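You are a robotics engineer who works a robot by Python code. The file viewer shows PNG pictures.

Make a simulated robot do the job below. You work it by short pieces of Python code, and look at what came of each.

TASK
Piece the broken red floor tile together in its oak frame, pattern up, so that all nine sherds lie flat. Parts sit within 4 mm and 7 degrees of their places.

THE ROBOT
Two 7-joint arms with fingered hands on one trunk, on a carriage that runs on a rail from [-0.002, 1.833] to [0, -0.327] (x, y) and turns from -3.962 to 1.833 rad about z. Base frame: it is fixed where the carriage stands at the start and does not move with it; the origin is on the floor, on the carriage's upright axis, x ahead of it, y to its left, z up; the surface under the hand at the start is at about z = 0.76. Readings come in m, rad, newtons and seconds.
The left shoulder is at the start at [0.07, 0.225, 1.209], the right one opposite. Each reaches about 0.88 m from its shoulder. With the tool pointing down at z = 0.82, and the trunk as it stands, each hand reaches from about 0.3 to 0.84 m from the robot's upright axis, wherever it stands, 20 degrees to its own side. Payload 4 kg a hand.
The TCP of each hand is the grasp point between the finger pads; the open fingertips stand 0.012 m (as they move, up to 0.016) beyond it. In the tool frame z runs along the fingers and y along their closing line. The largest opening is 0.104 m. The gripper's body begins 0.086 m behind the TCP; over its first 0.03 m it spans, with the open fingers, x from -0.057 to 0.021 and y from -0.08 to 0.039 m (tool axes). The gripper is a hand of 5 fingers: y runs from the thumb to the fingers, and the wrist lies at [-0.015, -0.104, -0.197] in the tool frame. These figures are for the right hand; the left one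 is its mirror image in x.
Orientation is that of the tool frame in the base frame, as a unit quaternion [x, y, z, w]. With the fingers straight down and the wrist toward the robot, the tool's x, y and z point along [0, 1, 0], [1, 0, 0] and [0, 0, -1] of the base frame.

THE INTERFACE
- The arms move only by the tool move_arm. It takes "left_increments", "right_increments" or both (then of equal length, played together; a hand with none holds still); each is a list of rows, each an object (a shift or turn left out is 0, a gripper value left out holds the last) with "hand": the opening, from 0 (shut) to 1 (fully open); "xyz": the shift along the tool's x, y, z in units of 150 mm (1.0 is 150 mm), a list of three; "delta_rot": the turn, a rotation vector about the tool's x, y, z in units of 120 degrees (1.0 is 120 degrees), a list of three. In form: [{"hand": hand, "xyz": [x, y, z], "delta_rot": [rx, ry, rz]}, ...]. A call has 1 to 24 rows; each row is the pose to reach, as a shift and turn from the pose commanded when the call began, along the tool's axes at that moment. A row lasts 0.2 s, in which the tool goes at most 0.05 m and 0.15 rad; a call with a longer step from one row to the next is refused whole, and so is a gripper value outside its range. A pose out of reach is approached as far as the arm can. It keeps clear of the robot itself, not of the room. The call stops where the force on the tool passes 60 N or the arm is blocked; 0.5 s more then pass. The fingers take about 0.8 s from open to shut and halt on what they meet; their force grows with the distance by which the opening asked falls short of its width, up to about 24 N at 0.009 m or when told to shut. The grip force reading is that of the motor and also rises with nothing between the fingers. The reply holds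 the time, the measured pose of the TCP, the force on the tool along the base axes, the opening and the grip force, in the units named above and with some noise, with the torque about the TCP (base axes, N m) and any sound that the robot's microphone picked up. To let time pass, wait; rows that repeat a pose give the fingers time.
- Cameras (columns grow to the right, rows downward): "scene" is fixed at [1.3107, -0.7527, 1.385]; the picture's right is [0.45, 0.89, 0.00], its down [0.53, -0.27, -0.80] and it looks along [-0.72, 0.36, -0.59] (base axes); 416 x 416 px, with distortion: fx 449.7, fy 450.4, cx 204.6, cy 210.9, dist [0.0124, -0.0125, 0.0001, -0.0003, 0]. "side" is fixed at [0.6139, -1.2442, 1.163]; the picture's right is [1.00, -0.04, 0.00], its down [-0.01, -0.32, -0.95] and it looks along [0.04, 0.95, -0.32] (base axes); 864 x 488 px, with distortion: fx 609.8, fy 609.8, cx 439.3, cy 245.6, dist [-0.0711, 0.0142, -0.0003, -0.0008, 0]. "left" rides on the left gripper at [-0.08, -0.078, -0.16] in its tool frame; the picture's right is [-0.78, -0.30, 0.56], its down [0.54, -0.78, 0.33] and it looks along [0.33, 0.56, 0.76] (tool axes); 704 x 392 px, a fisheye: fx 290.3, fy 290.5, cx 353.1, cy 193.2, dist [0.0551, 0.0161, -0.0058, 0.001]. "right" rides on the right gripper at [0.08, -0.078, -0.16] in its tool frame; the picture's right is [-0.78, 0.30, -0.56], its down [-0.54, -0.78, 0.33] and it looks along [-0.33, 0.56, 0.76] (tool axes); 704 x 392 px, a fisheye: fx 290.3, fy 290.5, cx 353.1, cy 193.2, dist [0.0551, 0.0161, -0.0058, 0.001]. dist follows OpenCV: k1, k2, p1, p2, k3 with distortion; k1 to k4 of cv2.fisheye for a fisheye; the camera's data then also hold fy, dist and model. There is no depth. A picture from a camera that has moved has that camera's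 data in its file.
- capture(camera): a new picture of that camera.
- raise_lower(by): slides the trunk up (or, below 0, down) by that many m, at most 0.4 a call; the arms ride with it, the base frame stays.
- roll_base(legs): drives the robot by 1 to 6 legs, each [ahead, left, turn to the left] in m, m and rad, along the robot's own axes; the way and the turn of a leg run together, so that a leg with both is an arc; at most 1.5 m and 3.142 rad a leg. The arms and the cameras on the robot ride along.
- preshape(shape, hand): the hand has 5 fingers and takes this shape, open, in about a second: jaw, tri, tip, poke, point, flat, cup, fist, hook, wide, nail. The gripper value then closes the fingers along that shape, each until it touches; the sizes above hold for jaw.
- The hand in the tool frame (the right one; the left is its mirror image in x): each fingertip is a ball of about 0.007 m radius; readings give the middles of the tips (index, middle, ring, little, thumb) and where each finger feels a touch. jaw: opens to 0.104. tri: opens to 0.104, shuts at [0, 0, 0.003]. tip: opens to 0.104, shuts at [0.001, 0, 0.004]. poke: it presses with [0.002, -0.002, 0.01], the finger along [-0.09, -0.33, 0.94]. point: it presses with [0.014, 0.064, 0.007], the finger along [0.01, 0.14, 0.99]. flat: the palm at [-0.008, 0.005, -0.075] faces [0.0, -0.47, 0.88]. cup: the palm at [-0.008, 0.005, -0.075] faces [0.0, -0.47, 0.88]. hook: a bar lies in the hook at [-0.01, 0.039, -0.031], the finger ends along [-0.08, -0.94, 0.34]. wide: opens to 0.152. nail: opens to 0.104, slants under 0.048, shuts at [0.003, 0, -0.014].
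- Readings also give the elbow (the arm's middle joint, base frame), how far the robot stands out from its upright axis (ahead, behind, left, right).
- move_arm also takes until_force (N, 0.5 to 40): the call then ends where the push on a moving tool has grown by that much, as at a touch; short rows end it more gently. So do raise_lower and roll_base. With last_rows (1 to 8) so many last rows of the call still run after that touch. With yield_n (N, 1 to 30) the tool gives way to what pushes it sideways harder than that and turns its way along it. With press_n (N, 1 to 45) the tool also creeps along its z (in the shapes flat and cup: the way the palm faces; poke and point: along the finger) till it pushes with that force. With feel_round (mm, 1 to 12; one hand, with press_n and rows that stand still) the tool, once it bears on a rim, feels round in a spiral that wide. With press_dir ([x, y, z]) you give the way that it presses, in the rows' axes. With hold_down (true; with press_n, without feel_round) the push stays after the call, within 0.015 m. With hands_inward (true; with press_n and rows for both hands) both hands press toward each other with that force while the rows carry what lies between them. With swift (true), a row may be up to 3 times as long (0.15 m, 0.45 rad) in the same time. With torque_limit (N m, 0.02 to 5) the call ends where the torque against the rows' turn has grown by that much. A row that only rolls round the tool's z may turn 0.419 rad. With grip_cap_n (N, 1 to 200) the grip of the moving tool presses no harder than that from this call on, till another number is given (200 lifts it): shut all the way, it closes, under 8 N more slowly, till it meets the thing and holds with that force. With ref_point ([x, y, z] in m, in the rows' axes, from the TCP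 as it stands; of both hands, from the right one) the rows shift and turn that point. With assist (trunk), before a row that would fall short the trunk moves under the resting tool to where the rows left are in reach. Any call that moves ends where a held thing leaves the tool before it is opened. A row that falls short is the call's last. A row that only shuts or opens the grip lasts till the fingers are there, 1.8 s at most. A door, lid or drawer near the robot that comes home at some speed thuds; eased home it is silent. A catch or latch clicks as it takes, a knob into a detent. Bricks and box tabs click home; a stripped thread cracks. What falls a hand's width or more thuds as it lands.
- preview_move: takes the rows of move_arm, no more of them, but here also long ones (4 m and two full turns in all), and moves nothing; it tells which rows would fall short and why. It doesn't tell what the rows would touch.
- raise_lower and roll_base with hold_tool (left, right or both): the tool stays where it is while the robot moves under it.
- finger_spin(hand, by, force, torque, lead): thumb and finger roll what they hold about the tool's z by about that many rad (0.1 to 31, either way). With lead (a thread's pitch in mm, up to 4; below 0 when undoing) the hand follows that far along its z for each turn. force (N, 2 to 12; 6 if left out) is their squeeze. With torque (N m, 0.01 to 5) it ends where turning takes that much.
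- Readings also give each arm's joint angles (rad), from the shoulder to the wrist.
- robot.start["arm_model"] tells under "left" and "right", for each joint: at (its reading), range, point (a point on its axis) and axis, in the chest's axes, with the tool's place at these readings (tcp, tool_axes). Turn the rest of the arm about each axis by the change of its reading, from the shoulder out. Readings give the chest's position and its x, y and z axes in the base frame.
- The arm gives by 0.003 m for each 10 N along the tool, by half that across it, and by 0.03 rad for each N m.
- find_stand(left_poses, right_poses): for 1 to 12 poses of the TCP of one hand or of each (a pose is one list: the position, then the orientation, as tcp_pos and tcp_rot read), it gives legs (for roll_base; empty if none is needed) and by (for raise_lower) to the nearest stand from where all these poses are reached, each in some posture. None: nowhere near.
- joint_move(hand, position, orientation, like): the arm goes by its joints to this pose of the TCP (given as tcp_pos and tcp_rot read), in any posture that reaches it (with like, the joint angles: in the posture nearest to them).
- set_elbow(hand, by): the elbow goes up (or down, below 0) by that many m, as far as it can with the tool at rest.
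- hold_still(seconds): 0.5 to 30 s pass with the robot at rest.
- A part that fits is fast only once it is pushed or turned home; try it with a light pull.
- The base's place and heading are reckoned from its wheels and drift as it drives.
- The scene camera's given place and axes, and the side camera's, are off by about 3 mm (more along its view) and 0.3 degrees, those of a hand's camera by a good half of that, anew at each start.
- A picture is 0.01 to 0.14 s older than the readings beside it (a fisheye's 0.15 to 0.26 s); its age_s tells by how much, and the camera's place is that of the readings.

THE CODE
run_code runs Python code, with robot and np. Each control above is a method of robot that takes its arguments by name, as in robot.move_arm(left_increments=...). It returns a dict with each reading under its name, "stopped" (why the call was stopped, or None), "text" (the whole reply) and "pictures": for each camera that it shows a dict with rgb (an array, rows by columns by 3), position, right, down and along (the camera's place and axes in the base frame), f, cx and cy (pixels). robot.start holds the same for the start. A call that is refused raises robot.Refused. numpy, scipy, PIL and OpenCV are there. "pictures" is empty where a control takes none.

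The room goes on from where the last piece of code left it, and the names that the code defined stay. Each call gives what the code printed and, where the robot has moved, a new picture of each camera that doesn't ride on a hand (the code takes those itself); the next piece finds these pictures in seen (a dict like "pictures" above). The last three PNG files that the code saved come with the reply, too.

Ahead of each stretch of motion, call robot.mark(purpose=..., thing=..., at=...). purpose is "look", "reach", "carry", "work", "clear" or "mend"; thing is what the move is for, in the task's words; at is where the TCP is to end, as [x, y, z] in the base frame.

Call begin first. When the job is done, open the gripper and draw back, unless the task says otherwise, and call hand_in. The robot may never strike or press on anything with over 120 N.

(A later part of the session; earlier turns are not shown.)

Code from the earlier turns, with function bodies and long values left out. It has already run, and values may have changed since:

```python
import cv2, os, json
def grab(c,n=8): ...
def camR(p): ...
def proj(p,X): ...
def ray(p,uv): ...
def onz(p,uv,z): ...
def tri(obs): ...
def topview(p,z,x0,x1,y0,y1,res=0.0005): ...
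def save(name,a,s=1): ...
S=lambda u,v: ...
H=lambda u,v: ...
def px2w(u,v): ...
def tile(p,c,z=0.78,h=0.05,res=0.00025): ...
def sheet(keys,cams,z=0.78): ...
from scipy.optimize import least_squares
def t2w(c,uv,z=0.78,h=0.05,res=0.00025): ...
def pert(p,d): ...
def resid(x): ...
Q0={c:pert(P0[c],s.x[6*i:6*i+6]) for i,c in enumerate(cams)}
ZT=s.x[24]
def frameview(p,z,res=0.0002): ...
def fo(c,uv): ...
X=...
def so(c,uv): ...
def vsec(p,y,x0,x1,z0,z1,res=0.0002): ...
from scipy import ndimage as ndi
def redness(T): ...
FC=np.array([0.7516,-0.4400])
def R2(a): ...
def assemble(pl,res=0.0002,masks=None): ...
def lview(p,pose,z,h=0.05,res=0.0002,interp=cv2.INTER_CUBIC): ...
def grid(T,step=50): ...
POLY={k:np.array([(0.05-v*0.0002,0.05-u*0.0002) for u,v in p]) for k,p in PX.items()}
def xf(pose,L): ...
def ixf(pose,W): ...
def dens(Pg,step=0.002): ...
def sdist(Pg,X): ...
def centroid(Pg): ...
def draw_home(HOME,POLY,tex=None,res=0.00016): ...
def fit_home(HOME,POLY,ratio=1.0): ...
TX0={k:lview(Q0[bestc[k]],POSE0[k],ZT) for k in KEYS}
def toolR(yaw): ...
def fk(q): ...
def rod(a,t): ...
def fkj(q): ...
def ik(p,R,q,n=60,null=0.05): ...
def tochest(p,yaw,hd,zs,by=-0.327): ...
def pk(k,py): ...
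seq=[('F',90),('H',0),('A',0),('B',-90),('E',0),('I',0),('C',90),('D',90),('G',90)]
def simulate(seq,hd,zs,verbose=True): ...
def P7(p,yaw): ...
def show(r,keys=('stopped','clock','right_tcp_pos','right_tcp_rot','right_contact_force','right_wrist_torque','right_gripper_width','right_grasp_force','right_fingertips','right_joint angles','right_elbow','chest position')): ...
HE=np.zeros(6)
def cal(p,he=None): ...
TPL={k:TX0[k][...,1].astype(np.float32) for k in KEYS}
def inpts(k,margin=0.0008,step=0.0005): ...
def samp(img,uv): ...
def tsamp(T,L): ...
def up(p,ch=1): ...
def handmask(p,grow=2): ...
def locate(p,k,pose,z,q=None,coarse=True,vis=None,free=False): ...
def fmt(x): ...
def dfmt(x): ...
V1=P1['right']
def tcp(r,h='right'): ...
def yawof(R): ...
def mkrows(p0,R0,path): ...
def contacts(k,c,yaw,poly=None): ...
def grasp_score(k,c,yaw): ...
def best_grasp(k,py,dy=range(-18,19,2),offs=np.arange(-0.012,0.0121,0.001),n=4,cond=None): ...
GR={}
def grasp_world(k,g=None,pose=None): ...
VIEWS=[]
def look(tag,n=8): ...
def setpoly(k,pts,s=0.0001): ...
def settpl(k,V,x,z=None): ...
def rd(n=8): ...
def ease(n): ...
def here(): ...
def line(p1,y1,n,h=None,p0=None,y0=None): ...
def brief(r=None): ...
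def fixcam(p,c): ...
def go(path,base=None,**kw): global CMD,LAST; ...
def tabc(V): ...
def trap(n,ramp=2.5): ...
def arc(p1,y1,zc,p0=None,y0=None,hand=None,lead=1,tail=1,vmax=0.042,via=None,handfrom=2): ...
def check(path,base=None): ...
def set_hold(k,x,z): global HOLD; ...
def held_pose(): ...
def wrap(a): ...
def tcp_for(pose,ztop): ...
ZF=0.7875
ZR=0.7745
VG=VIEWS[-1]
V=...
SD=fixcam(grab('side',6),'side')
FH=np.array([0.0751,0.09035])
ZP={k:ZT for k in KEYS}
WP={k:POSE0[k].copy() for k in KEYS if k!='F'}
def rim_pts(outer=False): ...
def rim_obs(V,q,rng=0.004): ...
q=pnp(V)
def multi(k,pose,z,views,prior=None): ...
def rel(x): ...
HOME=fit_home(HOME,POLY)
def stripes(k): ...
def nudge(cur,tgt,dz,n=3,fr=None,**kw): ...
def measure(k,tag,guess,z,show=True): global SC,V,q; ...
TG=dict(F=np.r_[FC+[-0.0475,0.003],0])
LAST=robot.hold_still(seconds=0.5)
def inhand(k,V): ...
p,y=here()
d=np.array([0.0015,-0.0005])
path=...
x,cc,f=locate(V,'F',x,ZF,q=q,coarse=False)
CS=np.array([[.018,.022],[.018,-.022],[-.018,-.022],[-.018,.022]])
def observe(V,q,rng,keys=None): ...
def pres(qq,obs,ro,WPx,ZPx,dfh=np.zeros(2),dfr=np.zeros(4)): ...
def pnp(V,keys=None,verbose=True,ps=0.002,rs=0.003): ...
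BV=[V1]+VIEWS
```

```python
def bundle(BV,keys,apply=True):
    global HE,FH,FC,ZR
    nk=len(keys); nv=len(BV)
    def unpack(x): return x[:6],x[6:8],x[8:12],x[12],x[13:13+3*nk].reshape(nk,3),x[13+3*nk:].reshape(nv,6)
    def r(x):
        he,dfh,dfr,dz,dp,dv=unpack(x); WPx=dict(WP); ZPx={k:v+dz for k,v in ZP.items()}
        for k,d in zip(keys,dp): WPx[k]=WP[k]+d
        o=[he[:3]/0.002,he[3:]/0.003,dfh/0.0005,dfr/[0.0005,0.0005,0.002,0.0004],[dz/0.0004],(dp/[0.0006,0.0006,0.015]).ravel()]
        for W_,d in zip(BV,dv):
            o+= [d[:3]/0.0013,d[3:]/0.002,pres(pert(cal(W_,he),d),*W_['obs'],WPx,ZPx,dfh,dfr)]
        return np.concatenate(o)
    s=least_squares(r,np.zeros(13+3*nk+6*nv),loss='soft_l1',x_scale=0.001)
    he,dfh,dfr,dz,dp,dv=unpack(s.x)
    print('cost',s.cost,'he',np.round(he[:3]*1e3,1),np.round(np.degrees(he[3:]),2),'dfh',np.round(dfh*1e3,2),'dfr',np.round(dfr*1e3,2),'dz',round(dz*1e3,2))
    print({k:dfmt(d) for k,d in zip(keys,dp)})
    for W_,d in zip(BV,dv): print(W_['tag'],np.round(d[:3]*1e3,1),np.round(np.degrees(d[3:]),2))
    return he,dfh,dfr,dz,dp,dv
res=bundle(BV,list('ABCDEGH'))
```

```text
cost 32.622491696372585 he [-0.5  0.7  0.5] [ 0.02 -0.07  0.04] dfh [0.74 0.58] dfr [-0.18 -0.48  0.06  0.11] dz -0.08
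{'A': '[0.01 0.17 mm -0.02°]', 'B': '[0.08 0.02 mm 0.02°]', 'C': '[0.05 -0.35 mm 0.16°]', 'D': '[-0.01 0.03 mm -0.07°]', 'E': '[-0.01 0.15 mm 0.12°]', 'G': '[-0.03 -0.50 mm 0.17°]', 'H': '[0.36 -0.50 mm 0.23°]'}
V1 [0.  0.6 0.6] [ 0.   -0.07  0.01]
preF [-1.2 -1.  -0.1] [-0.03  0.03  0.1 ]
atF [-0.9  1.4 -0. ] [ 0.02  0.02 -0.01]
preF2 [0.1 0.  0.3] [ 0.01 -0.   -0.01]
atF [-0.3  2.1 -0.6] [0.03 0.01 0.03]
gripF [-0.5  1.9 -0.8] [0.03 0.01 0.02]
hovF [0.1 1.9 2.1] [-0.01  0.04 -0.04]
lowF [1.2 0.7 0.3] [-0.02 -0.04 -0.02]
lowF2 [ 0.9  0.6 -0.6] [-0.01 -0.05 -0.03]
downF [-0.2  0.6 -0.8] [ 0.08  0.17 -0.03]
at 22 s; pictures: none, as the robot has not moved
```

```python
def apply_b(res,keys):
    global HE,FH,FC,ZR
    he,dfh,dfr,dz,dp,dv=res; HE=he.copy(); FH=FH+dfh; FC=FC+dfr[:2]; ZR=ZR+dfr[3]
    for k,d in zip(keys,dp): WP[k]=WP[k]+d
apply_b(res,list('ABCDEGH'))
pnp.__defaults__=(None,True,0.002,0.001)
for W_ in BV: pnp(W_)
res=bundle(BV,list('ABCDEGH')); print(FH,FC,ZR)
SC=fixcam(grab('scene',8),'scene')
for W_ in BV[-4:]:
    qq=W_['q']; zz=qq['position'][2]-HOLD['cz']; x,cc,f=locate(W_,'F',TG['F'],zz,q=qq,coarse=0.004); print(W_['tag'],rel(np.r_[x,zz,0,0]),rel(multi('F',x,zz,[(W_,qq,1,0)])))
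print(rel(multi('F',x,zz,[(W_,qq,1,0),(SC,SC,1,4)])), 'cz at grip',VG['q']['position'][2]-ZT)
```

```text
V1 pnp d [0.3 0.7 0.8] [-0.01 -0.03  0.  ] pieces {'A': 0.03, 'C': 0.08, 'G': 0.1, 'D': 0.02, 'E': 0.09, 'B': 0.02} rim {(0, 1): (15, -0.02), (1, 1): (14, 0.06), (0, -1): (17, 0.01)}
preF pnp d [-1.3 -1.2 -0.2] [-0.    0.    0.02] pieces {} rim {(0, 1): (19, 0.09), (1, -1): (11, 0.03)}
atF pnp d [-0.9  1.5 -0. ] [ 0.    0.   -0.01] pieces {} rim {(0, 1): (14, 0.0), (1, -1): (9, 0.02)}
preF2 pnp d [0.1 0.1 0.4] [ 0.   -0.   -0.01] pieces {'G': 0.05} rim {(0, 1): (18, 0.0), (1, -1): (17, -0.0)}
atF pnp d [-0.4  2.2 -0.6] [0.   0.   0.02] pieces {'G': 0.11} rim {(0, 1): (16, 0.01), (1, -1): (16, 0.01)}
gripF pnp d [-0.5  1.9 -0.7] [0.   0.   0.01] pieces {'G': 0.03} rim {(0, 1): (16, 0.0), (1, -1): (16, -0.0)}
hovF pnp d [0.  1.9 2.1] [-0.    0.03 -0.05] pieces {'H': 0.13, 'C': 0.06, 'E': 0.05} rim {(0, 1): (13, 0.0), (1, 1): (6, 0.1), (0, -1): (23, -0.0), (1, -1): (9, -0.0)}
lowF pnp d [1.3 0.6 0.3] [-0.01 -0.02 -0.01] pieces {'H': 0.1, 'C': 0.02, 'E': 0.05} rim {(0, 1): (13, -0.02), (0, -1): (14, -0.05), (1, -1): (5, 0.07)}
lowF2 pnp d [ 1.1  0.6 -0.6] [-0.   -0.03 -0.02] pieces {'H': 0.12, 'C': 0.04, 'E': 0.05} rim {(0, 1): (13, -0.02), (0, -1): (13, -0.04), (1, -1): (5, 0.07)}
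downF pnp d [-0.3  0.8 -0.7] [ 0.04  0.15 -0.03] pieces {'C': 0.1, 'E': 0.06} rim {(0, 1): (12, 0.1), (0, -1): (22, -0.05), (1, -1): (6, -0.07)}
cost 28.31155222721454 he [-0.6  0.8  0.4] [ 0.04 -0.01  0.05] dfh [0.06 0.11] dfr [ 0.04 -0.17 -0.21  0.09] dz -0.06
{'A': '[0.03 0.05 mm 0.03°]', 'B': '[0.04 -0.00 mm -0.02°]', 'C': '[-0.02 -0.10 mm -0.01°]', 'D': '[-0.01 -0.05 mm -0.01°]', 'E': '[-0.05 -0.18 mm -0.02°]', 'G': '[0.02 -0.29 mm -0.02°]', 'H': '[0.08 -0.20 mm 0.09°]'}
V1 [-0.1  0.6  0.6] [ 0.   -0.05  0.01]
preF [-1.1 -1.2 -0.1] [-0.03  0.03  0.09]
atF [-0.8  1.2 -0. ] [ 0.02  0.02 -0.02]
preF2 [ 0.2 -0.2  0.4] [ 0.   -0.01 -0.02]
atF [-0.2  1.9 -0.6] [0.03 0.01 0.04]
gripF [-0.4  1.6 -0.7] [0.04 0.01 0.02]
hovF [-0.   1.6  2. ] [ 0.01  0.01 -0.05]
lowF [1.1 0.4 0.2] [-0.01 -0.04 -0.01]
lowF2 [ 0.9  0.3 -0.7] [-0.   -0.06 -0.02]
downF [-0.3  0.5 -0.7] [ 0.06  0.17 -0.04]
[0.07583743 0.09092683] [ 0.75141513 -0.44047646] 0.7746111551939787
hovF [-45.1 1.4 mm 1.2°] z 16.7 tilt 0.0 0.0 [-44.8 1.7 mm 1.3°] z 16.0 tilt 0.4 0.3
lowF [-49.4 3.4 mm -0.2°] z 7.6 tilt 0.0 0.0 [-49.0 3.8 mm -0.1°] z 6.8 tilt 0.3 0.3
lowF2 [-49.7 3.3 mm -0.6°] z 6.9 tilt 0.0 0.0 [-49.0 4.0 mm -0.4°] z 5.3 tilt 1.0 0.7
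downF [-47.4 2.2 mm -0.1°] z 2.9 tilt 0.0 0.0 [-46.7 2.9 mm -0.0°] z 1.3 tilt 0.1 0.5
[-48.1 1.9 mm -0.2°] z 4.3 tilt -1.4 0.0 cz at grip 0.15641918832922663
at 22 s; pictures: none, as the robot has not moved
```

```python
HOLD['cz']=0.158
p,y=here(); d=np.array([0.0,0.0005])
go([(p+np.r_[d,-0.002],y,None),(p+np.r_[d,-0.004],y,None),(p+np.r_[d,-0.0055],y,None)],until_force=4); brief()
x,zz,a,b=measure('F','downF2',TG['F'],ZF)
x,cc,f=locate(V,'F',x,ZF,q=q,coarse=False); print('at floor height',rel(x),cc)
save('v.png',frameview(q,ZR)); print(inhand('F',V))
```

```text
stop None t 23.4 tcp [ 0.7013 -0.4416  0.7846] yaw 90.7 tilt [0. 0.] F [1.1, -1.3, 1.1] w 0.0549 g 13.7
   tips [[0.0091, 0.0355, 0.0049], [-0.0105, 0.035, 0.0035], [0.0006, -0.036, 0.0039]] q [0.618, 1.309, -0.867, 1.246, 2.094, -1.045, -1.337] {'right_touch': [[0.0089, 0.0315, 0.0048], [-0.0111, 0.0305, 0.0043], None, None, [-0.001, -0.0309, 0.003]]}
downF2 pnp d [ 0.1 -0.3  1.7] [0.01 0.03 0.02] pieces {'C': 0.1, 'E': 0.16} rim {(0, 1): (11, 0.11), (0, -1): (23, 0.0), (1, -1): (5, 0.01)}
rigid [-46.4 2.9 mm -0.6°] z 0.6 tilt 0.0 0.0 0.97 0.93 (expected z 0.0)
hand only [-45.4 3.9 mm -0.6°] z -1.7 tilt -1.0 0.4
hand+scene [-46.5 2.9 mm -0.7°] z 0.7 tilt -1.1 0.1
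at floor height [-46.1 3.2 mm -0.7°] 0.9726438319278461
[363.83 217.3  345.38 267.53]
at 23 s; pictures: scene, side, v.png
```

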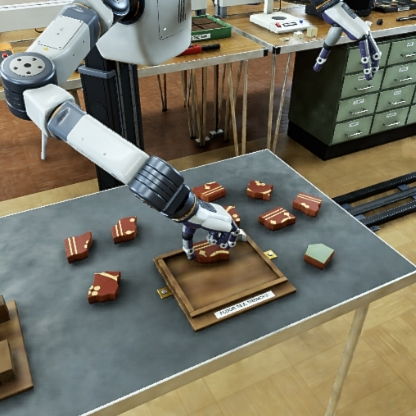

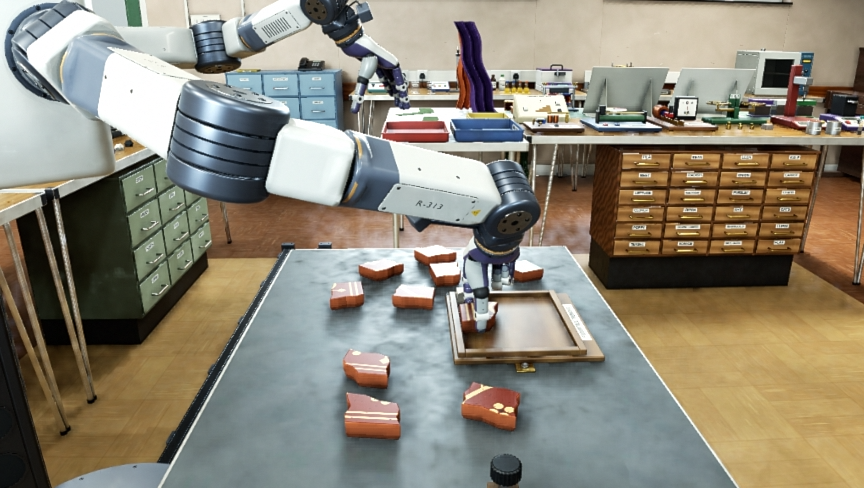

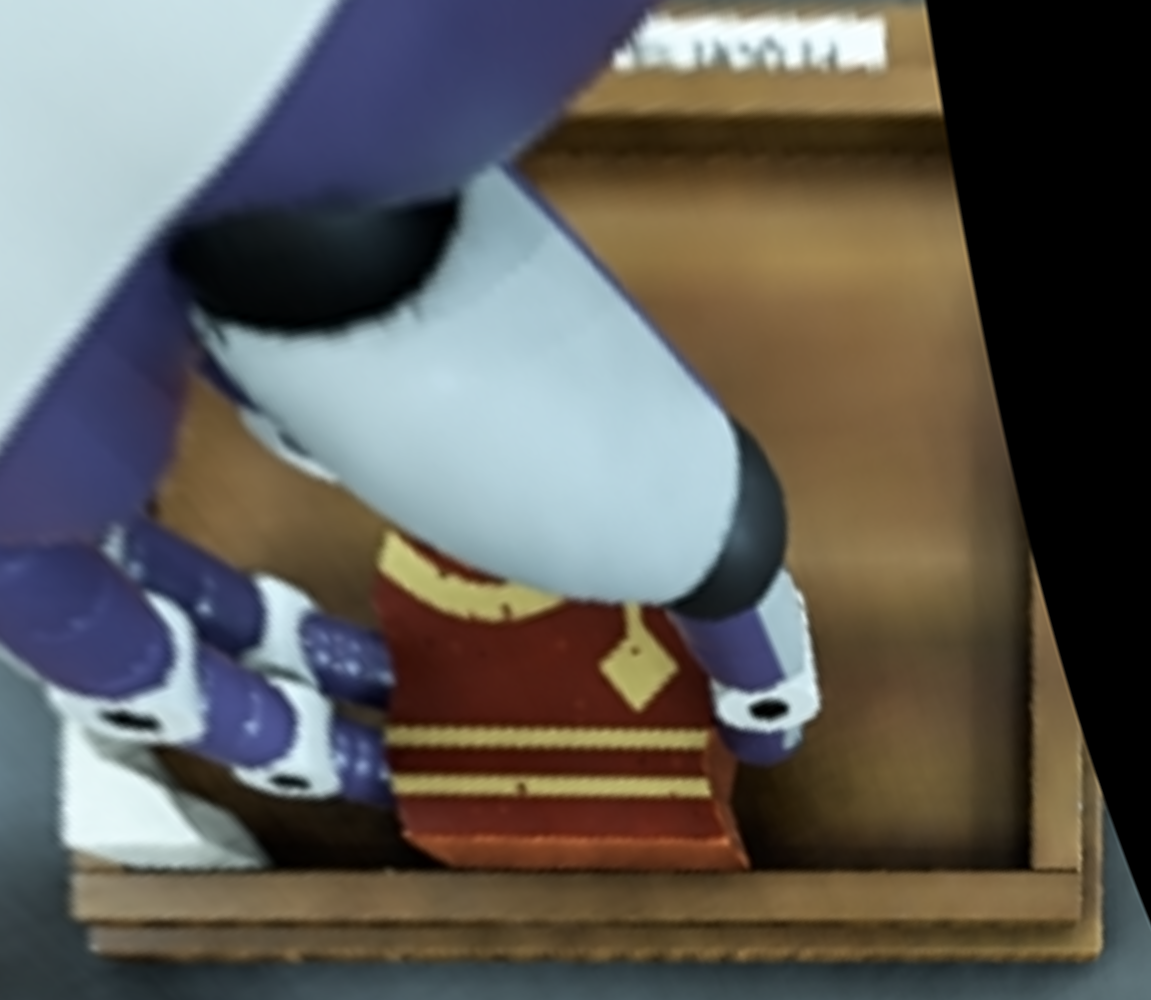

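```python
nudge(x,np.r_[FC+[-0.0481,0.0031],0],0.0003,n=2); brief()
def floor_measure(k,tag,guess):
    global V,q
    V=look(tag); q=pnp(V); x,cc,f=locate(V,k,guess,ZF,q=q,coarse=0.003); print(k,'at floor height',rel(x),round(cc,3),round(f,2),'| free',rel(multi(k,x,ZF,[(V,q,1,0)]))); return x
x=floor_measure('F','slideF',x)
```

```text
stop None t 24.0 tcp [ 0.7005 -0.443   0.7852] yaw 91.1 tilt [0.1 0. ] F [3.6, 1.2, 0.1] w 0.0551 g 13.8
   tips [[0.0093, 0.036, 0.004], [-0.0105, 0.035, 0.0035], [0.0006, -0.036, 0.0039]] q [0.616, 1.311, -0.866, 1.25, 2.094, -1.047, -1.344] {'right_touch': [[0.0087, 0.0312, 0.0034], [-0.0109, 0.0305, 0.0047], None, None, [-0.001, -0.0302, 0.0027]]}
slideF pnp d [0.3 0.2 0.4] [ 0.05  0.11 -0.46] pieces {'C': 0.12, 'E': 0.16} rim {(0, 1): (11, 0.1), (0, -1): (23, -0.0), (1, -1): (5, -0.15)}
F at floor height [-47.3 2.8 mm -0.7°] 0.979 0.94 | free [-46.1 3.9 mm -0.5°] z -2.5 tilt 1.4 0.6
at 24 s; pictures: scene, side
```

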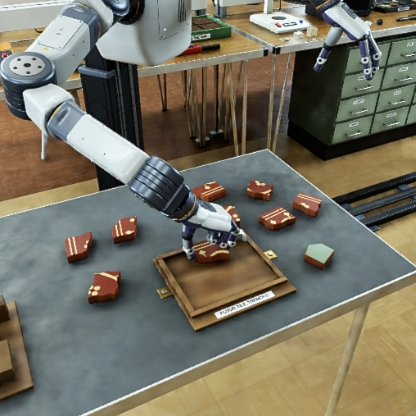

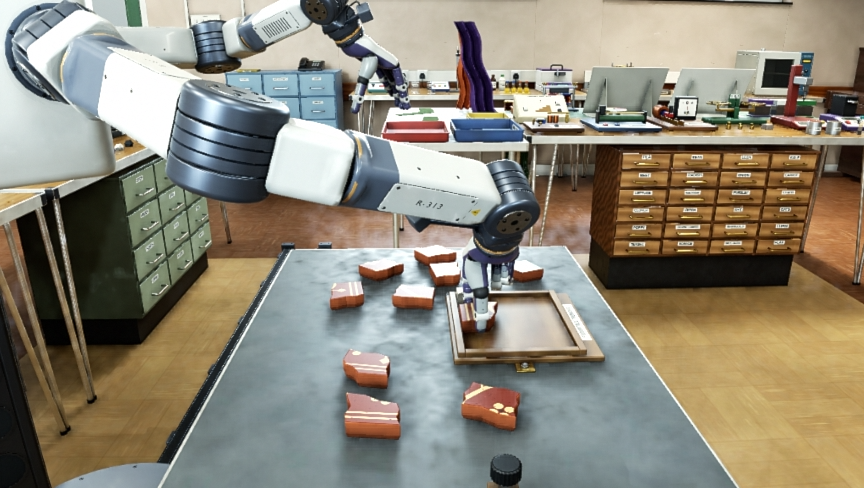

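```python
def pickpose(k): return grasp_world(k,pose=WP[k])
def release_to(k,xk,opening,knext,hand_next,zc=0.825,zh=0.806,via=None,yaw_add=0):
    global LAST
    WP[k]=xk.copy(); ZP[k]=ZF
    p,y=here()
    c,yw=pickpose(knext); yw+=yaw_add
    path=arc(np.r_[c,zh],yw,zc,hand=hand_next,handfrom=3,via=via)
    if not check(path): return False
    robot.mark(purpose='clear',thing=NAME[k],at=[float(p[0]),float(p[1]),float(zc)])
    LAST=robot.move_arm(right_increments=[{'hand':opening}]); brief()
    robot.mark(purpose='reach',thing=NAME[knext],at=[float(c[0]),float(c[1]),0.778])
    go(path,base=(p,y)); brief(); return True
NAME=dict(F='red sherd F (near middle)',H='red sherd H (near left corner)',A='red sherd A (near right corner)',B='red sherd B (far right corner)',E='red sherd E (far left corner)',I='red sherd I (far middle)',C='red sherd C (middle left)',D='red sherd D (middle right)',G='red sherd G (centre)')
def prelook(k):
    global V,q,xs
    V=look('pre'+k); q=pnp(V)
    xs,cc,f=locate(V,k,WP[k],ZT,q=q,coarse=0.006); print(k,fmt(xs),dfmt(xs-WP[k]),round(cc,3),round(f,2))
    T=cv2.resize(lview(q,xs,ZT),None,fx=2,fy=2,interpolation=cv2.INTER_CUBIC); T2=T.copy()
    cv2.polylines(T2,[np.round(np.c_[(0.05-POLY[k][:,1]),(0.05-POLY[k][:,0])]/1e-4).astype(np.int32)],True,(0,255,0),1)
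    save('v.png',grid(T,100)); save('v2.png',T2[100:900,100:900]); save('right.png',V['rgb'],2)
if release_to('F',x,0.69,'H',0.65): prelook('H')
```

```text
10 rows, max step 0.035 m 0.017 rad; every row is in reach
stop None t 25.3 tcp [ 0.6984 -0.4442  0.7834] yaw 91.1 tilt [0. 0.] F [0.1, 0.0, -0.4] w 0.0715 g 0.1
   tips [[0.008, 0.0433, 0.004], [-0.0091, 0.0433, 0.0039], [-0.0003, -0.0437, 0.0032]] q [0.611, 1.312, -0.866, 1.25, 2.098, -1.045, -1.347] {}
stop None t 27.7 tcp [ 0.5505 -0.5701  0.8061] yaw 85.8 tilt [0.2 0.2] F [0.7, 0.9, 0.0] w 0.0665 g 0.0
   tips [[0.0079, 0.0407, 0.0036], [-0.0081, 0.0408, 0.0041], [-0.0001, -0.0422, 0.0029]] q [0.735, 1.906, -1.499, 1.773, 2.677, -0.689, -1.765] {}
preH pnp d [-0.6  0.7  1. ] [ 0.   -0.    0.02] pieces {'H': 0.08, 'C': 0.1} rim {}
H [0.5503 -0.5655 79.3°] [-0.05 0.01 mm -0.21°] 0.95 0.98
at 28 s; pictures: scene, side, v.png, v2.png, right.png
```

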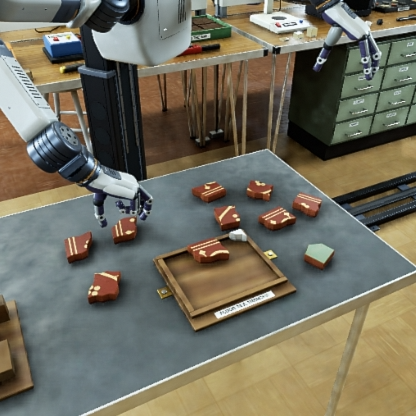

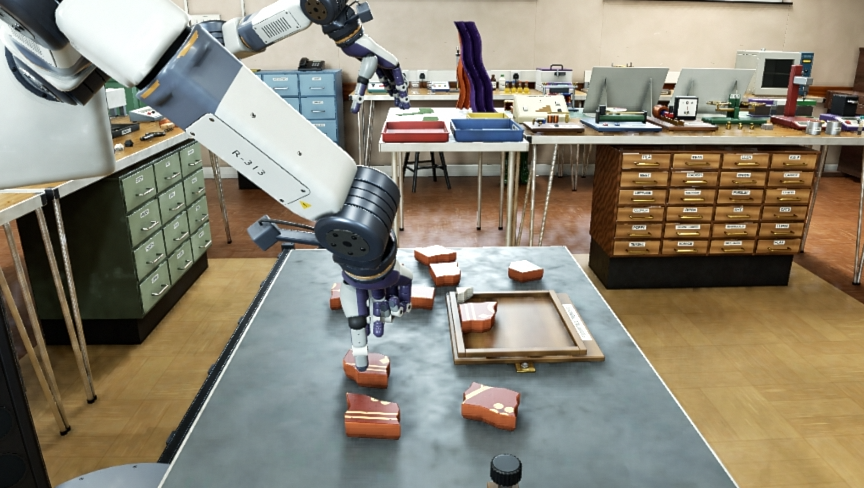

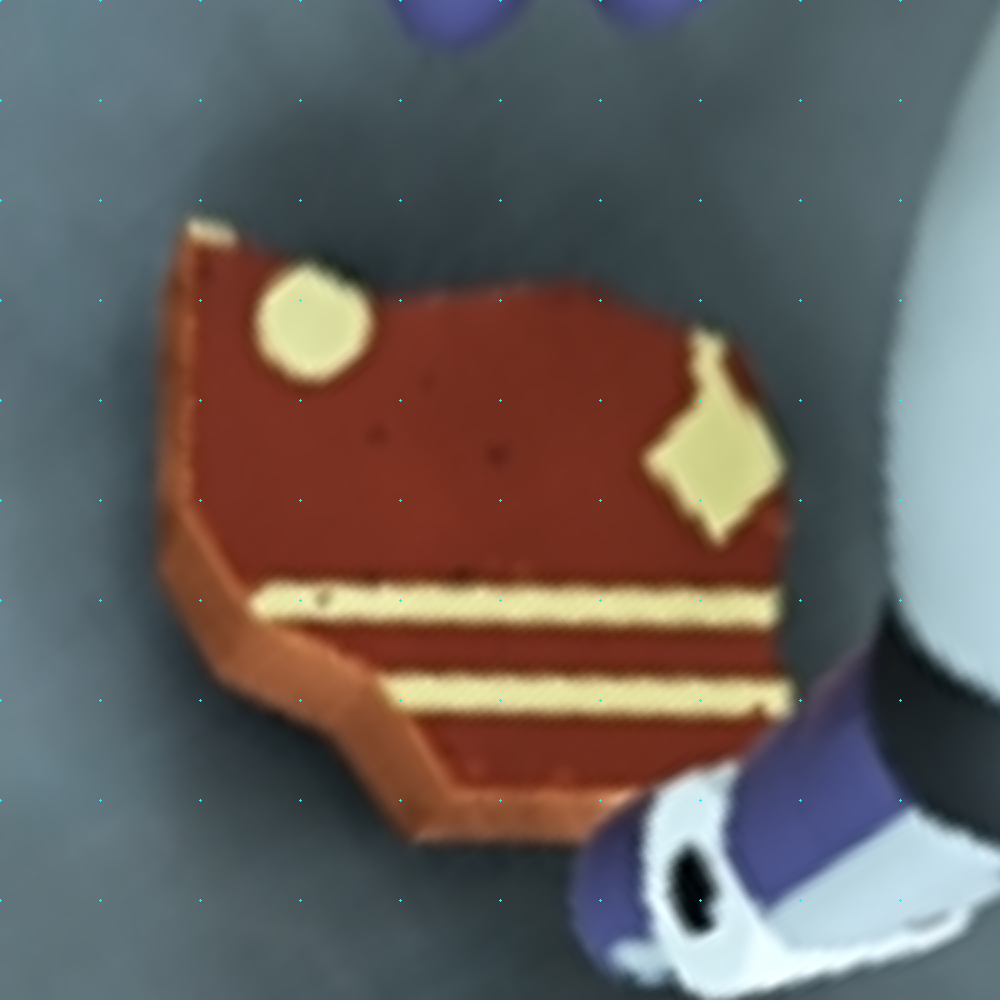

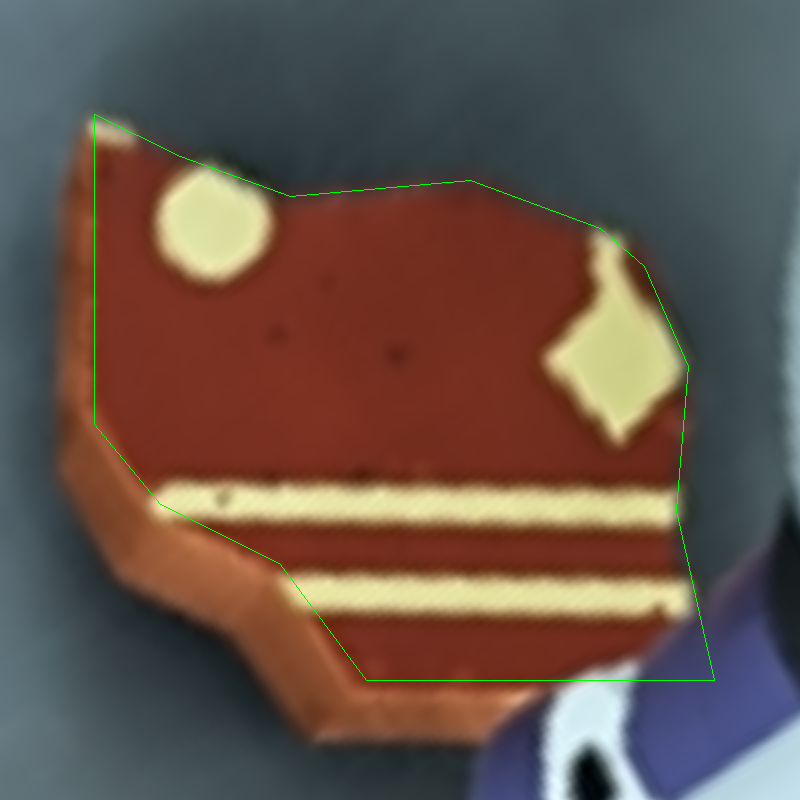

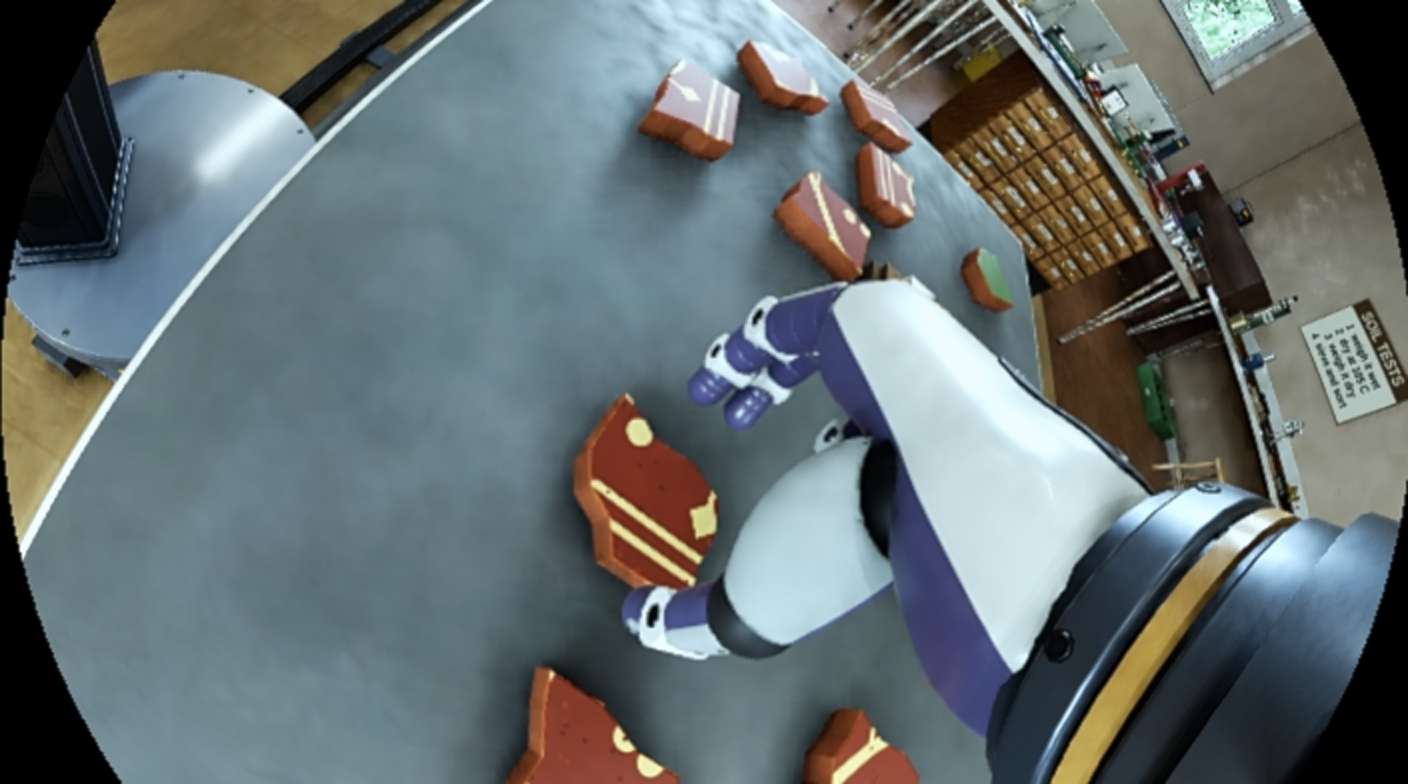

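```python
BAD={}
def newtpl(k,q,x,z=None):
    T=lview(q,x,ZT if z is None else z); a=T.astype(float)
    t=0.05-np.arange(500)*0.0002; L=np.stack(np.meshgrid(t,t,indexing='ij'),-1).reshape(-1,2)
    ins=(sdist(POLY[k],L)<-0.0012).reshape(500,500)
    bad=ndi.binary_dilation(ins&(a[...,0]-a[...,2]<12),iterations=12)
    TX0[k]=T; TPL[k]=T[...,1].astype(np.float32); BAD[k]=bad; print(k,'hidden part',round((bad&ins).sum()/ins.sum(),3))
def inpts(k,margin=0.0008,step=0.0005):
    t=np.arange(-0.04,0.04,step); L=np.stack(np.meshgrid(t,t,indexing='ij'),-1).reshape(-1,2)
    L=L[sdist(POLY[k],L)<-margin]
    if k in BAD: L=L[tsamp(BAD[k].astype(np.float32),L)<0.1]
    return L
setpoly('H',[(191,215),(385,295),(575,281),(733,340),(791,468),(776,640),(815,793),(452,790),(378,675),(255,612),(188,505)])
newtpl('H',q,xs); WP['H']=xs
a,b,d=stripes('H'); print(np.degrees(a),b,d)
HOME['H'][2]=a
def scene_check(keys):
    global SC,SD
    SC=fixcam(grab('scene',8),'scene')
    for k in keys:
        T=TPL[k]; TPL[k]=cv2.GaussianBlur(T,(0,0),4)
        try:
            x,cc,f=locate(SC,k,WP[k],ZP[k],q=SC,coarse=False); print('scene',k,rel(x),'vs map',dfmt(x-WP[k]),round(cc,2),round(f,2))
        finally: TPL[k]=T
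scene_check('FHGC')
GR['H']=best_grasp('H',0,n=5,cond=lambda o:xf(HOME['H'],o[2][1])[1]<0.0515)
print(xf(HOME['H'],GR['H'][6][2][1]))
save('v.png',topview(SC,ZF,0.66,0.84,-0.54,-0.34,0.0002))
```

```text
H hidden part 0.023
0.8899387769970125 -0.01484127220212642 0.008944127509578242
scene F [-47.7 3.5 mm -0.3°] vs map [-0.43 0.66 mm 0.39°] 0.96 0.98
scene H [-201.3 -124.5 mm 79.3°] vs map [-0.20 0.55 mm 0.02°] 0.98 0.92
scene G [-56.3 -209.5 mm -100.1°] vs map [0.12 0.55 mm -0.32°] 1.0 0.97
scene C [-141.3 95.4 mm -96.7°] vs map [0.02 0.29 mm 0.14°] 0.99 0.96
H score 1.15 yaw 6 off -2mm width 50.7 dy 0.4 normals [-1, -12, 6]
H score 1.68 yaw 8 off -2mm width 50.9 dy 0.9 normals [-7, -7, 8]
H score 2.42 yaw 8 off -3mm width 51.0 dy 1.0 normals [-3, -14, 8]
H score 2.68 yaw 6 off -3mm width 50.6 dy 0.7 normals [-1, -20, 6]
H score 2.80 yaw 4 off -3mm width 50.3 dy 0.5 normals [1, -23, 4]
[-0.08157384  0.05093559]
at 28 s; pictures: v.png
```

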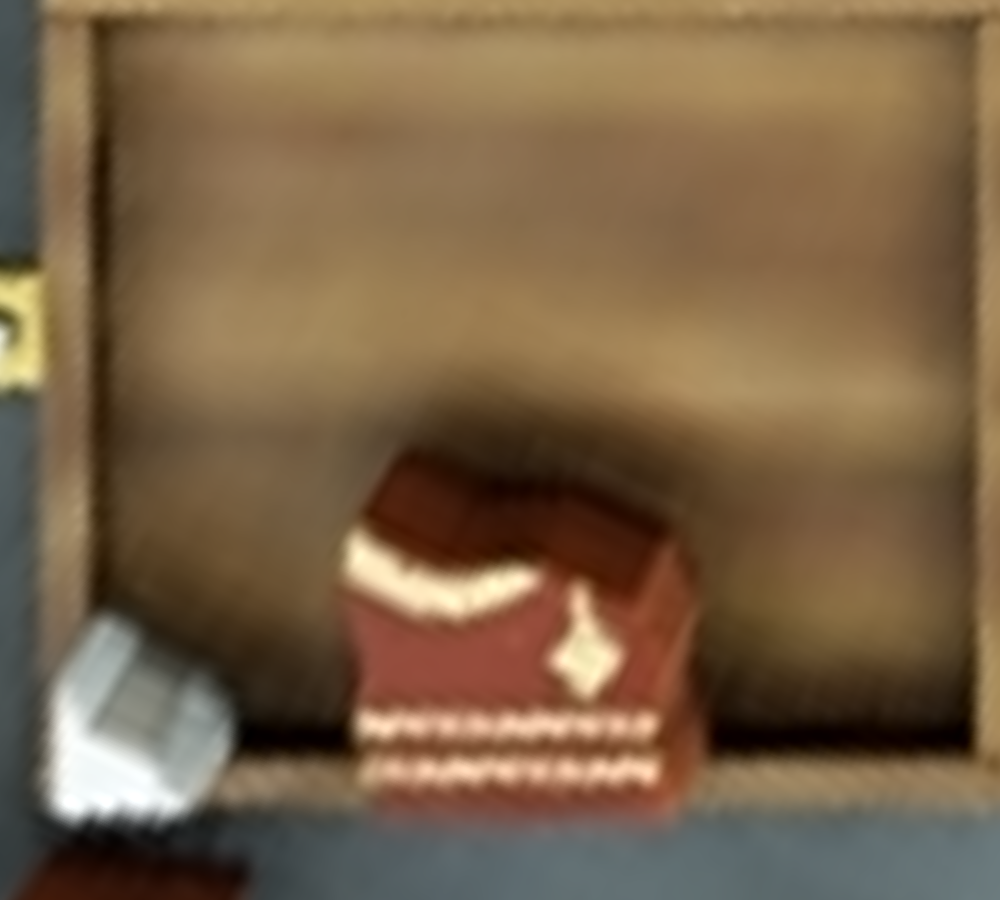

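```python
WP['F']=np.r_[FC+[-0.0476,0.0030],np.radians(-0.4)]
def pick(k,z=0.779,cap=15):
    global LAST,V,q,HOLD,VG
    c,yw=pickpose(k); p,y=here(); yw=y+wrap(yw-y)
    d=(q['position']-cal(V)['position'])*0.6; c=c-d[:2]; z=z-d[2]
    robot.mark(purpose='reach',thing=NAME[k],at=[float(c[0]),float(c[1]),float(z)])
    h=p[2]-z
    go([(np.r_[c,z+h*0.75],yw,None),(np.r_[c,z+h*0.36],yw,None),(np.r_[c,z+h*0.08],yw,None),(np.r_[c,z],yw,None)]); brief()
    V=look('at'+k); q0=cal(V); x,cc,f=locate(V,k,WP[k],ZT,q=q0,coarse=0.004); m=multi(k,x,ZT,[(V,q0,1,0)])
    cz=q0['position'][2]-m[3]; print('seen',dfmt(x-WP[k]),round(cc,3),round(f,2),'cz by size %.1f by reading %.1f'%(cz*1e3,(q0['position'][2]-ZT)*1e3))
    if cc>0.9 and np.hypot(*(x-WP[k])[:2])<0.0045 and abs(LAST['right_contact_force'][2])<3.5:
        LAST=robot.move_arm(right_increments=[{'hand':0.0}],grip_cap_n=cap); brief()
        w=WP.pop(k)
        VG=V=look('grip'+k); q=pnp(V); q0=cal(V)
        x,cc,f=locate(V,k,x,ZT,q=q0,coarse=0.004); m=multi(k,x,ZT,[(V,q0,1,0)])
        set_hold(k,x,ZT); HOLD['cz']=q['position'][2]-ZT
        # sherd relative to the camera, in yaw-aligned axes
        p,y=here(); HOLD['xy']=R2(y).T@(x[:2]-q0['position'][:2])+CAMXY
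        print('gripped',dfmt(x-w),round(cc,3),round(f,2),'cz pnp %.1f size %.1f tilt %.1f %.1f'%(HOLD['cz']*1e3,(q0['position'][2]-m[3])*1e3,np.degrees(m[4]),np.degrees(m[5])))
        ok=True
    else: ok=False
    save('right.png',V['rgb'][100:380,200:500],3); return ok
CAMXY=np.array([-0.078,0.080])+ (camR(V)@tcp(LAST)[1]).T.dot(HE[:3])[[1,0]]
print(CAMXY)
pick('H')
```

```text
[-0.07841474  0.07981301]
stop None t 28.8 tcp [ 0.5522 -0.57    0.7776] yaw 84.2 tilt [0. 0.] F [-0.4, 0.2, 0.1] w 0.0665 g 0.1
   tips [[0.0079, 0.0407, 0.0036], [-0.0081, 0.0408, 0.0041], [-0.0001, -0.0422, 0.0029]] q [0.812, 1.845, -1.614, 1.73, 2.676, -0.644, -1.78] {}
seen [-0.17 -0.22 mm 0.03°] 0.986 0.95 cz by size 159.2 by reading 158.9
stop None t 30.2 tcp [ 0.5521 -0.5703  0.7777] yaw 84.2 tilt [0. 0.] F [-0.3, -0.3, -0.9] w 0.0458 g 15.1
   tips [[0.0095, 0.0301, 0.0041], [-0.0087, 0.029, 0.0032], [0.0, -0.0315, 0.0034]] q [0.812, 1.847, -1.614, 1.73, 2.676, -0.642, -1.78] {'right_touch': [[0.0091, 0.0249, 0.0041], [-0.0078, 0.0253, 0.0037], None, None, [-0.0012, -0.0261, 0.0019]]}
gripH pnp d [-0.1  0.7 -0.3] [ 0.   -0.03  0.02] pieces {'C': 0.02} rim {(0, 1): (4, -0.03), (1, 1): (16, -0.04)}
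gripped [-0.04 -1.65 mm 0.33°] 0.985 0.92 cz pnp 158.7 size 158.0 tilt -0.2 -0.2
at 30 s; pictures: scene, side, right.png
```

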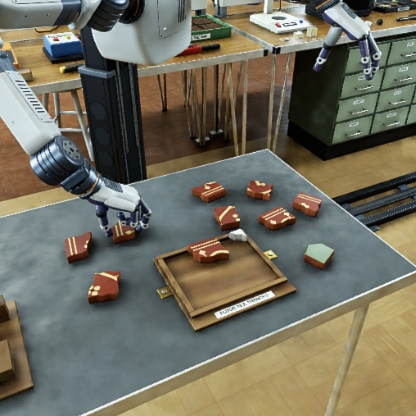

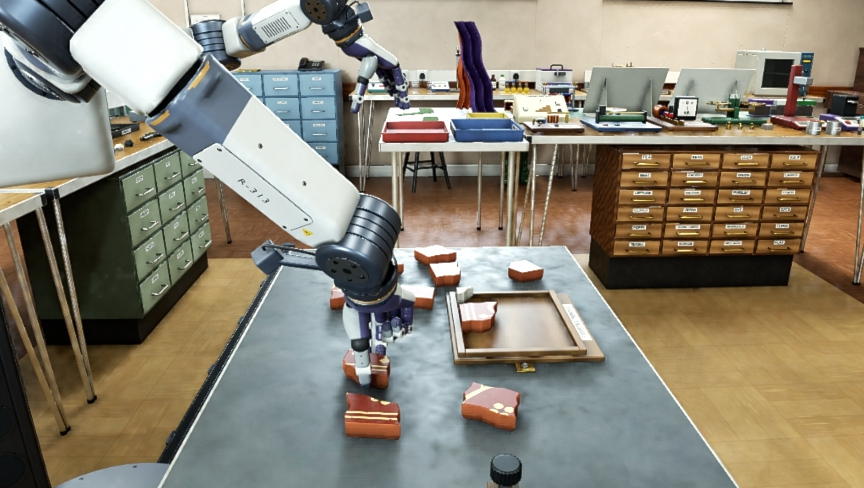

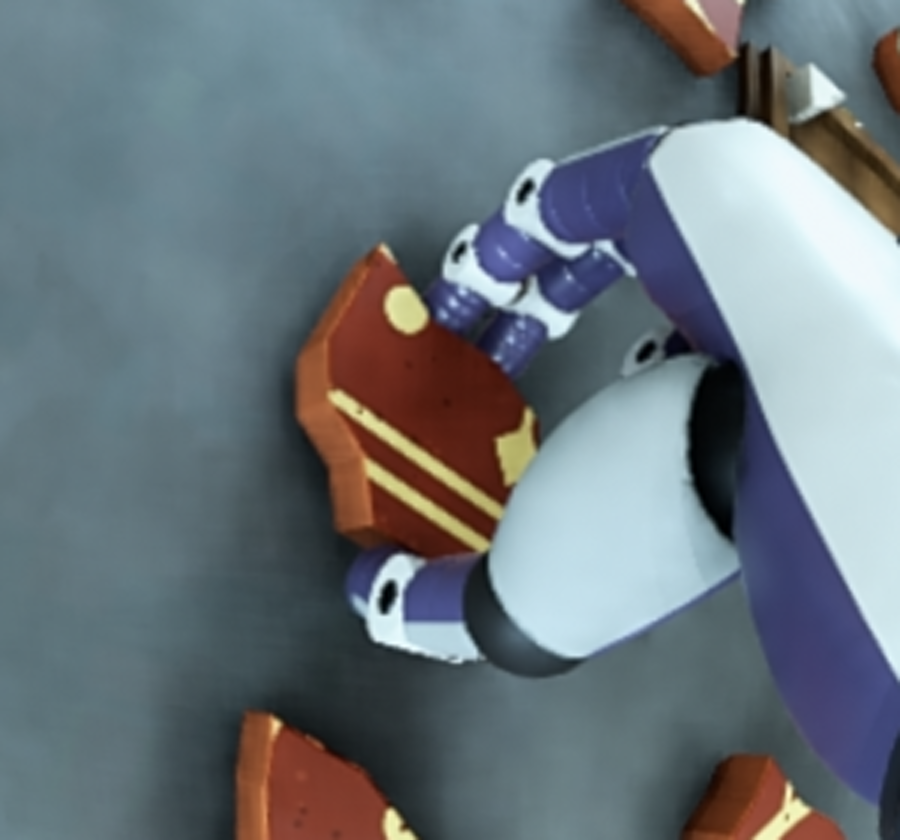

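```python
def pv(qq,z=ZF): return grid(topview(qq,z,FC[0]-0.085,FC[0]-0.035-1e-7,FC[1]+0.05+1e-7,FC[1]+0.10,0.0001))
hov=[W_ for W_ in VIEWS if W_['tag']=='hovF'][0]
save('v.png',np.hstack([pv(V1['q']),pv(hov['q']),pv(Q0['side'])]))
```

```text
at 30 s; pictures: v.png
```

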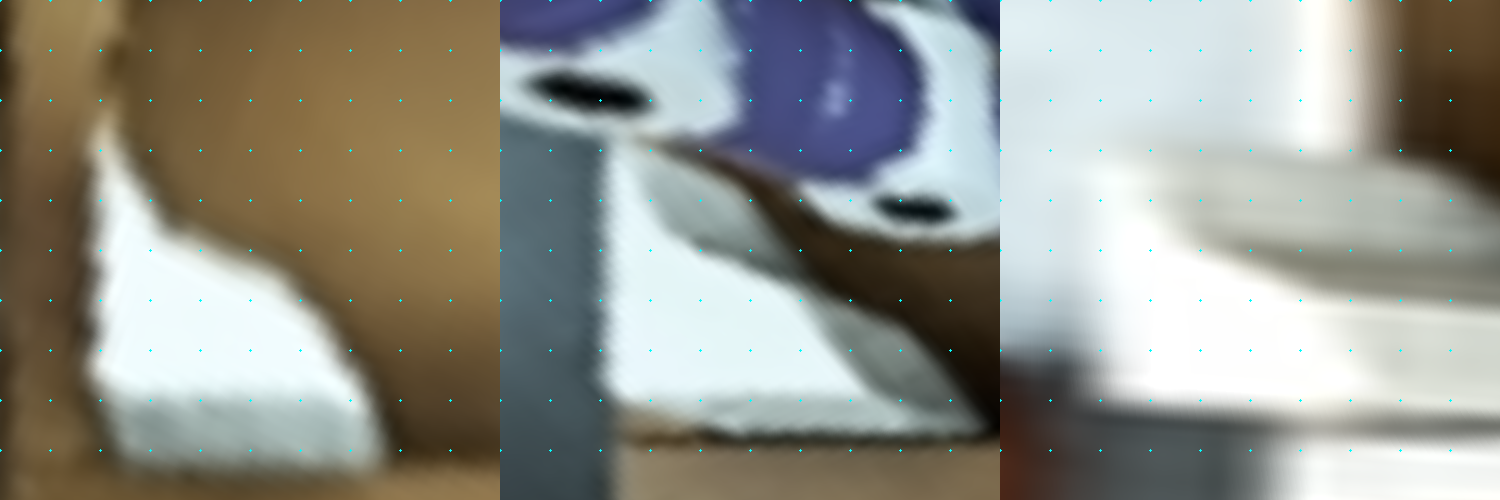

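```python
from scipy.optimize import minimize
PLASTER=np.array([(-74.3,89.9),(-47.8,89.6),(-58.2,83.0),(-63.6,71.2),(-74.3,63.5)])/1000
RIM=np.array([0.0755,0.0907])
def placed(): return [k for k in WP if ZP[k]==ZF]
def clearances(k,pose):
    me=xf(pose,POLY[k]); dm=dens(me,0.001); o={}
    for n,Pg in [(j,xf(WP[j],POLY[j])) for j in placed() if j!=k]+[('plaster',PLASTER+FC)]:
        d=min(sdist(Pg,dm).min(),sdist(me,Pg).min())
        if d<0.006: o[n]=d
    for n,d in (('far',RIM[0]-(me[:,0]-FC[0]).max()),('near',RIM[0]+(me[:,0]-FC[0]).min()),('left',RIM[1]-(me[:,1]-FC[1]).max()),('right',RIM[1]+(me[:,1]-FC[1]).min())):
        if d<0.006: o[n]=d
    return o
def cl(k,pose): return {n:round(float(d)*1e3,1) for n,d in clearances(k,pose).items()}
def target(k,nom,w=0.12):
    def f(x):
        c=np.array(list(clearances(k,nom+x*[1e-3,1e-3,0.03]).values()))*1e3
        return 0.3*np.log(np.exp(-np.minimum(c,3)/0.3).sum())+w*(x@x)
    s=minimize(f,np.zeros(3),method='Powell',options=dict(xtol=0.02,ftol=1e-3)); t=nom+s.x*[1e-3,1e-3,0.03]
    print('target',k,rel(t),cl(k,t)); return t
def carry(k,h=0.026,zc=0.828,via=None):
    p,y=here(); p1,y1=tcp_for(TG[k],ZF+h); p1[2]=ZF+h+(p[2]-ZT)
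    y1=np.radians(PLAN[k])+wrap(y1-np.radians(PLAN[k]))
    path=arc(p1,y1,zc,via=via)
    if not check(path): return False
    robot.mark(purpose='carry',thing=NAME[k],at=[float(p1[0]),float(p1[1]),float(p1[2]-h)])
    go(path); brief(); return True
PLAN=dict(seq)
def hover(k,tag,h):
    global X,Z
    x,zz,a,b=measure(k,tag,TG[k],ZF+h); X=x; Z=zz
    for j in placed():
        try:
            xj,cc,f=locate(V,j,WP[j],ZF,q=q,coarse=False)
            if cc>0.9 and f>0.3: print('  ',j,rel(xj),'vs map',dfmt(xj-WP[j]),round(cc,2),round(f,2))
        except Exception: pass
    print('to go',dfmt(TG[k]-x),cl(k,x))
    T=frameview(q,ZF).copy(); top=lambda W:np.round(np.c_[(-0.325-W[:,1]),(0.85-W[:,0])]/0.0002).astype(np.int32)
    for j in placed(): cv2.polylines(T,[top(xf(WP[j],POLY[j]))],True,(0,255,0),1)
    cv2.polylines(T,[top(PLASTER+FC)],True,(0,255,0),1); cv2.polylines(T,[top(xf(x,POLY[k]))],True,(0,255,255),1)
    save('v.png',T)
HOME['H']=np.array([-0.0451,0.0582,np.radians(0.89)])
TG['H']=target('H',HOME['H']+np.r_[FC,0])
if carry('H'): hover('H','hovH',0.026)
```

```text
target H [-44.8 58.3 mm 0.8°] {'F': 0.8, 'plaster': 0.9, 'near': 1.6, 'left': 1.1}
14 rows, max step 0.028 m 0.143 rad; every row is in reach
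stop None t 33.9 tcp [ 0.7054 -0.385   0.8108] yaw 5.3 tilt [-0.2  0.3] F [0.9, -0.9, -1.0] w 0.044 g 15.3
   tips [[0.0094, 0.0287, 0.004], [-0.0079, 0.0278, 0.004], [0.0013, -0.031, 0.0027]] q [0.672, 1.314, -0.958, 1.81, 0.689, -1.066, 1.23] {'right_touch': [[0.0091, 0.0258, 0.0036], [-0.0076, 0.0237, 0.0036], None, None, [0.0, -0.0261, 0.0028]]}
hovH pnp d [-0.6  0.1  3.1] [-0.    0.05  0.  ] pieces {'A': 0.05, 'C': 0.11, 'B': 0.31} rim {(0, 1): (4, 0.54), (1, 1): (13, 0.21), (0, -1): (16, 0.2), (1, -1): (1, 0.02)}
rigid [-42.8 60.7 mm 1.6°] z 27.6 tilt 0.0 0.0 0.973 0.92 (expected z 26.0)
hand only [-42.8 60.7 mm 1.6°] z 27.6 tilt -0.3 -0.1
hand+scene [-41.9 60.2 mm 1.7°] z 26.1 tilt 1.1 -0.2
to go [-2.08 -2.41 mm -0.80°] {'F': 2.4, 'plaster': 0.2, 'near': 3.6, 'left': -1.7}
at 34 s; pictures: scene, side, v.png
```

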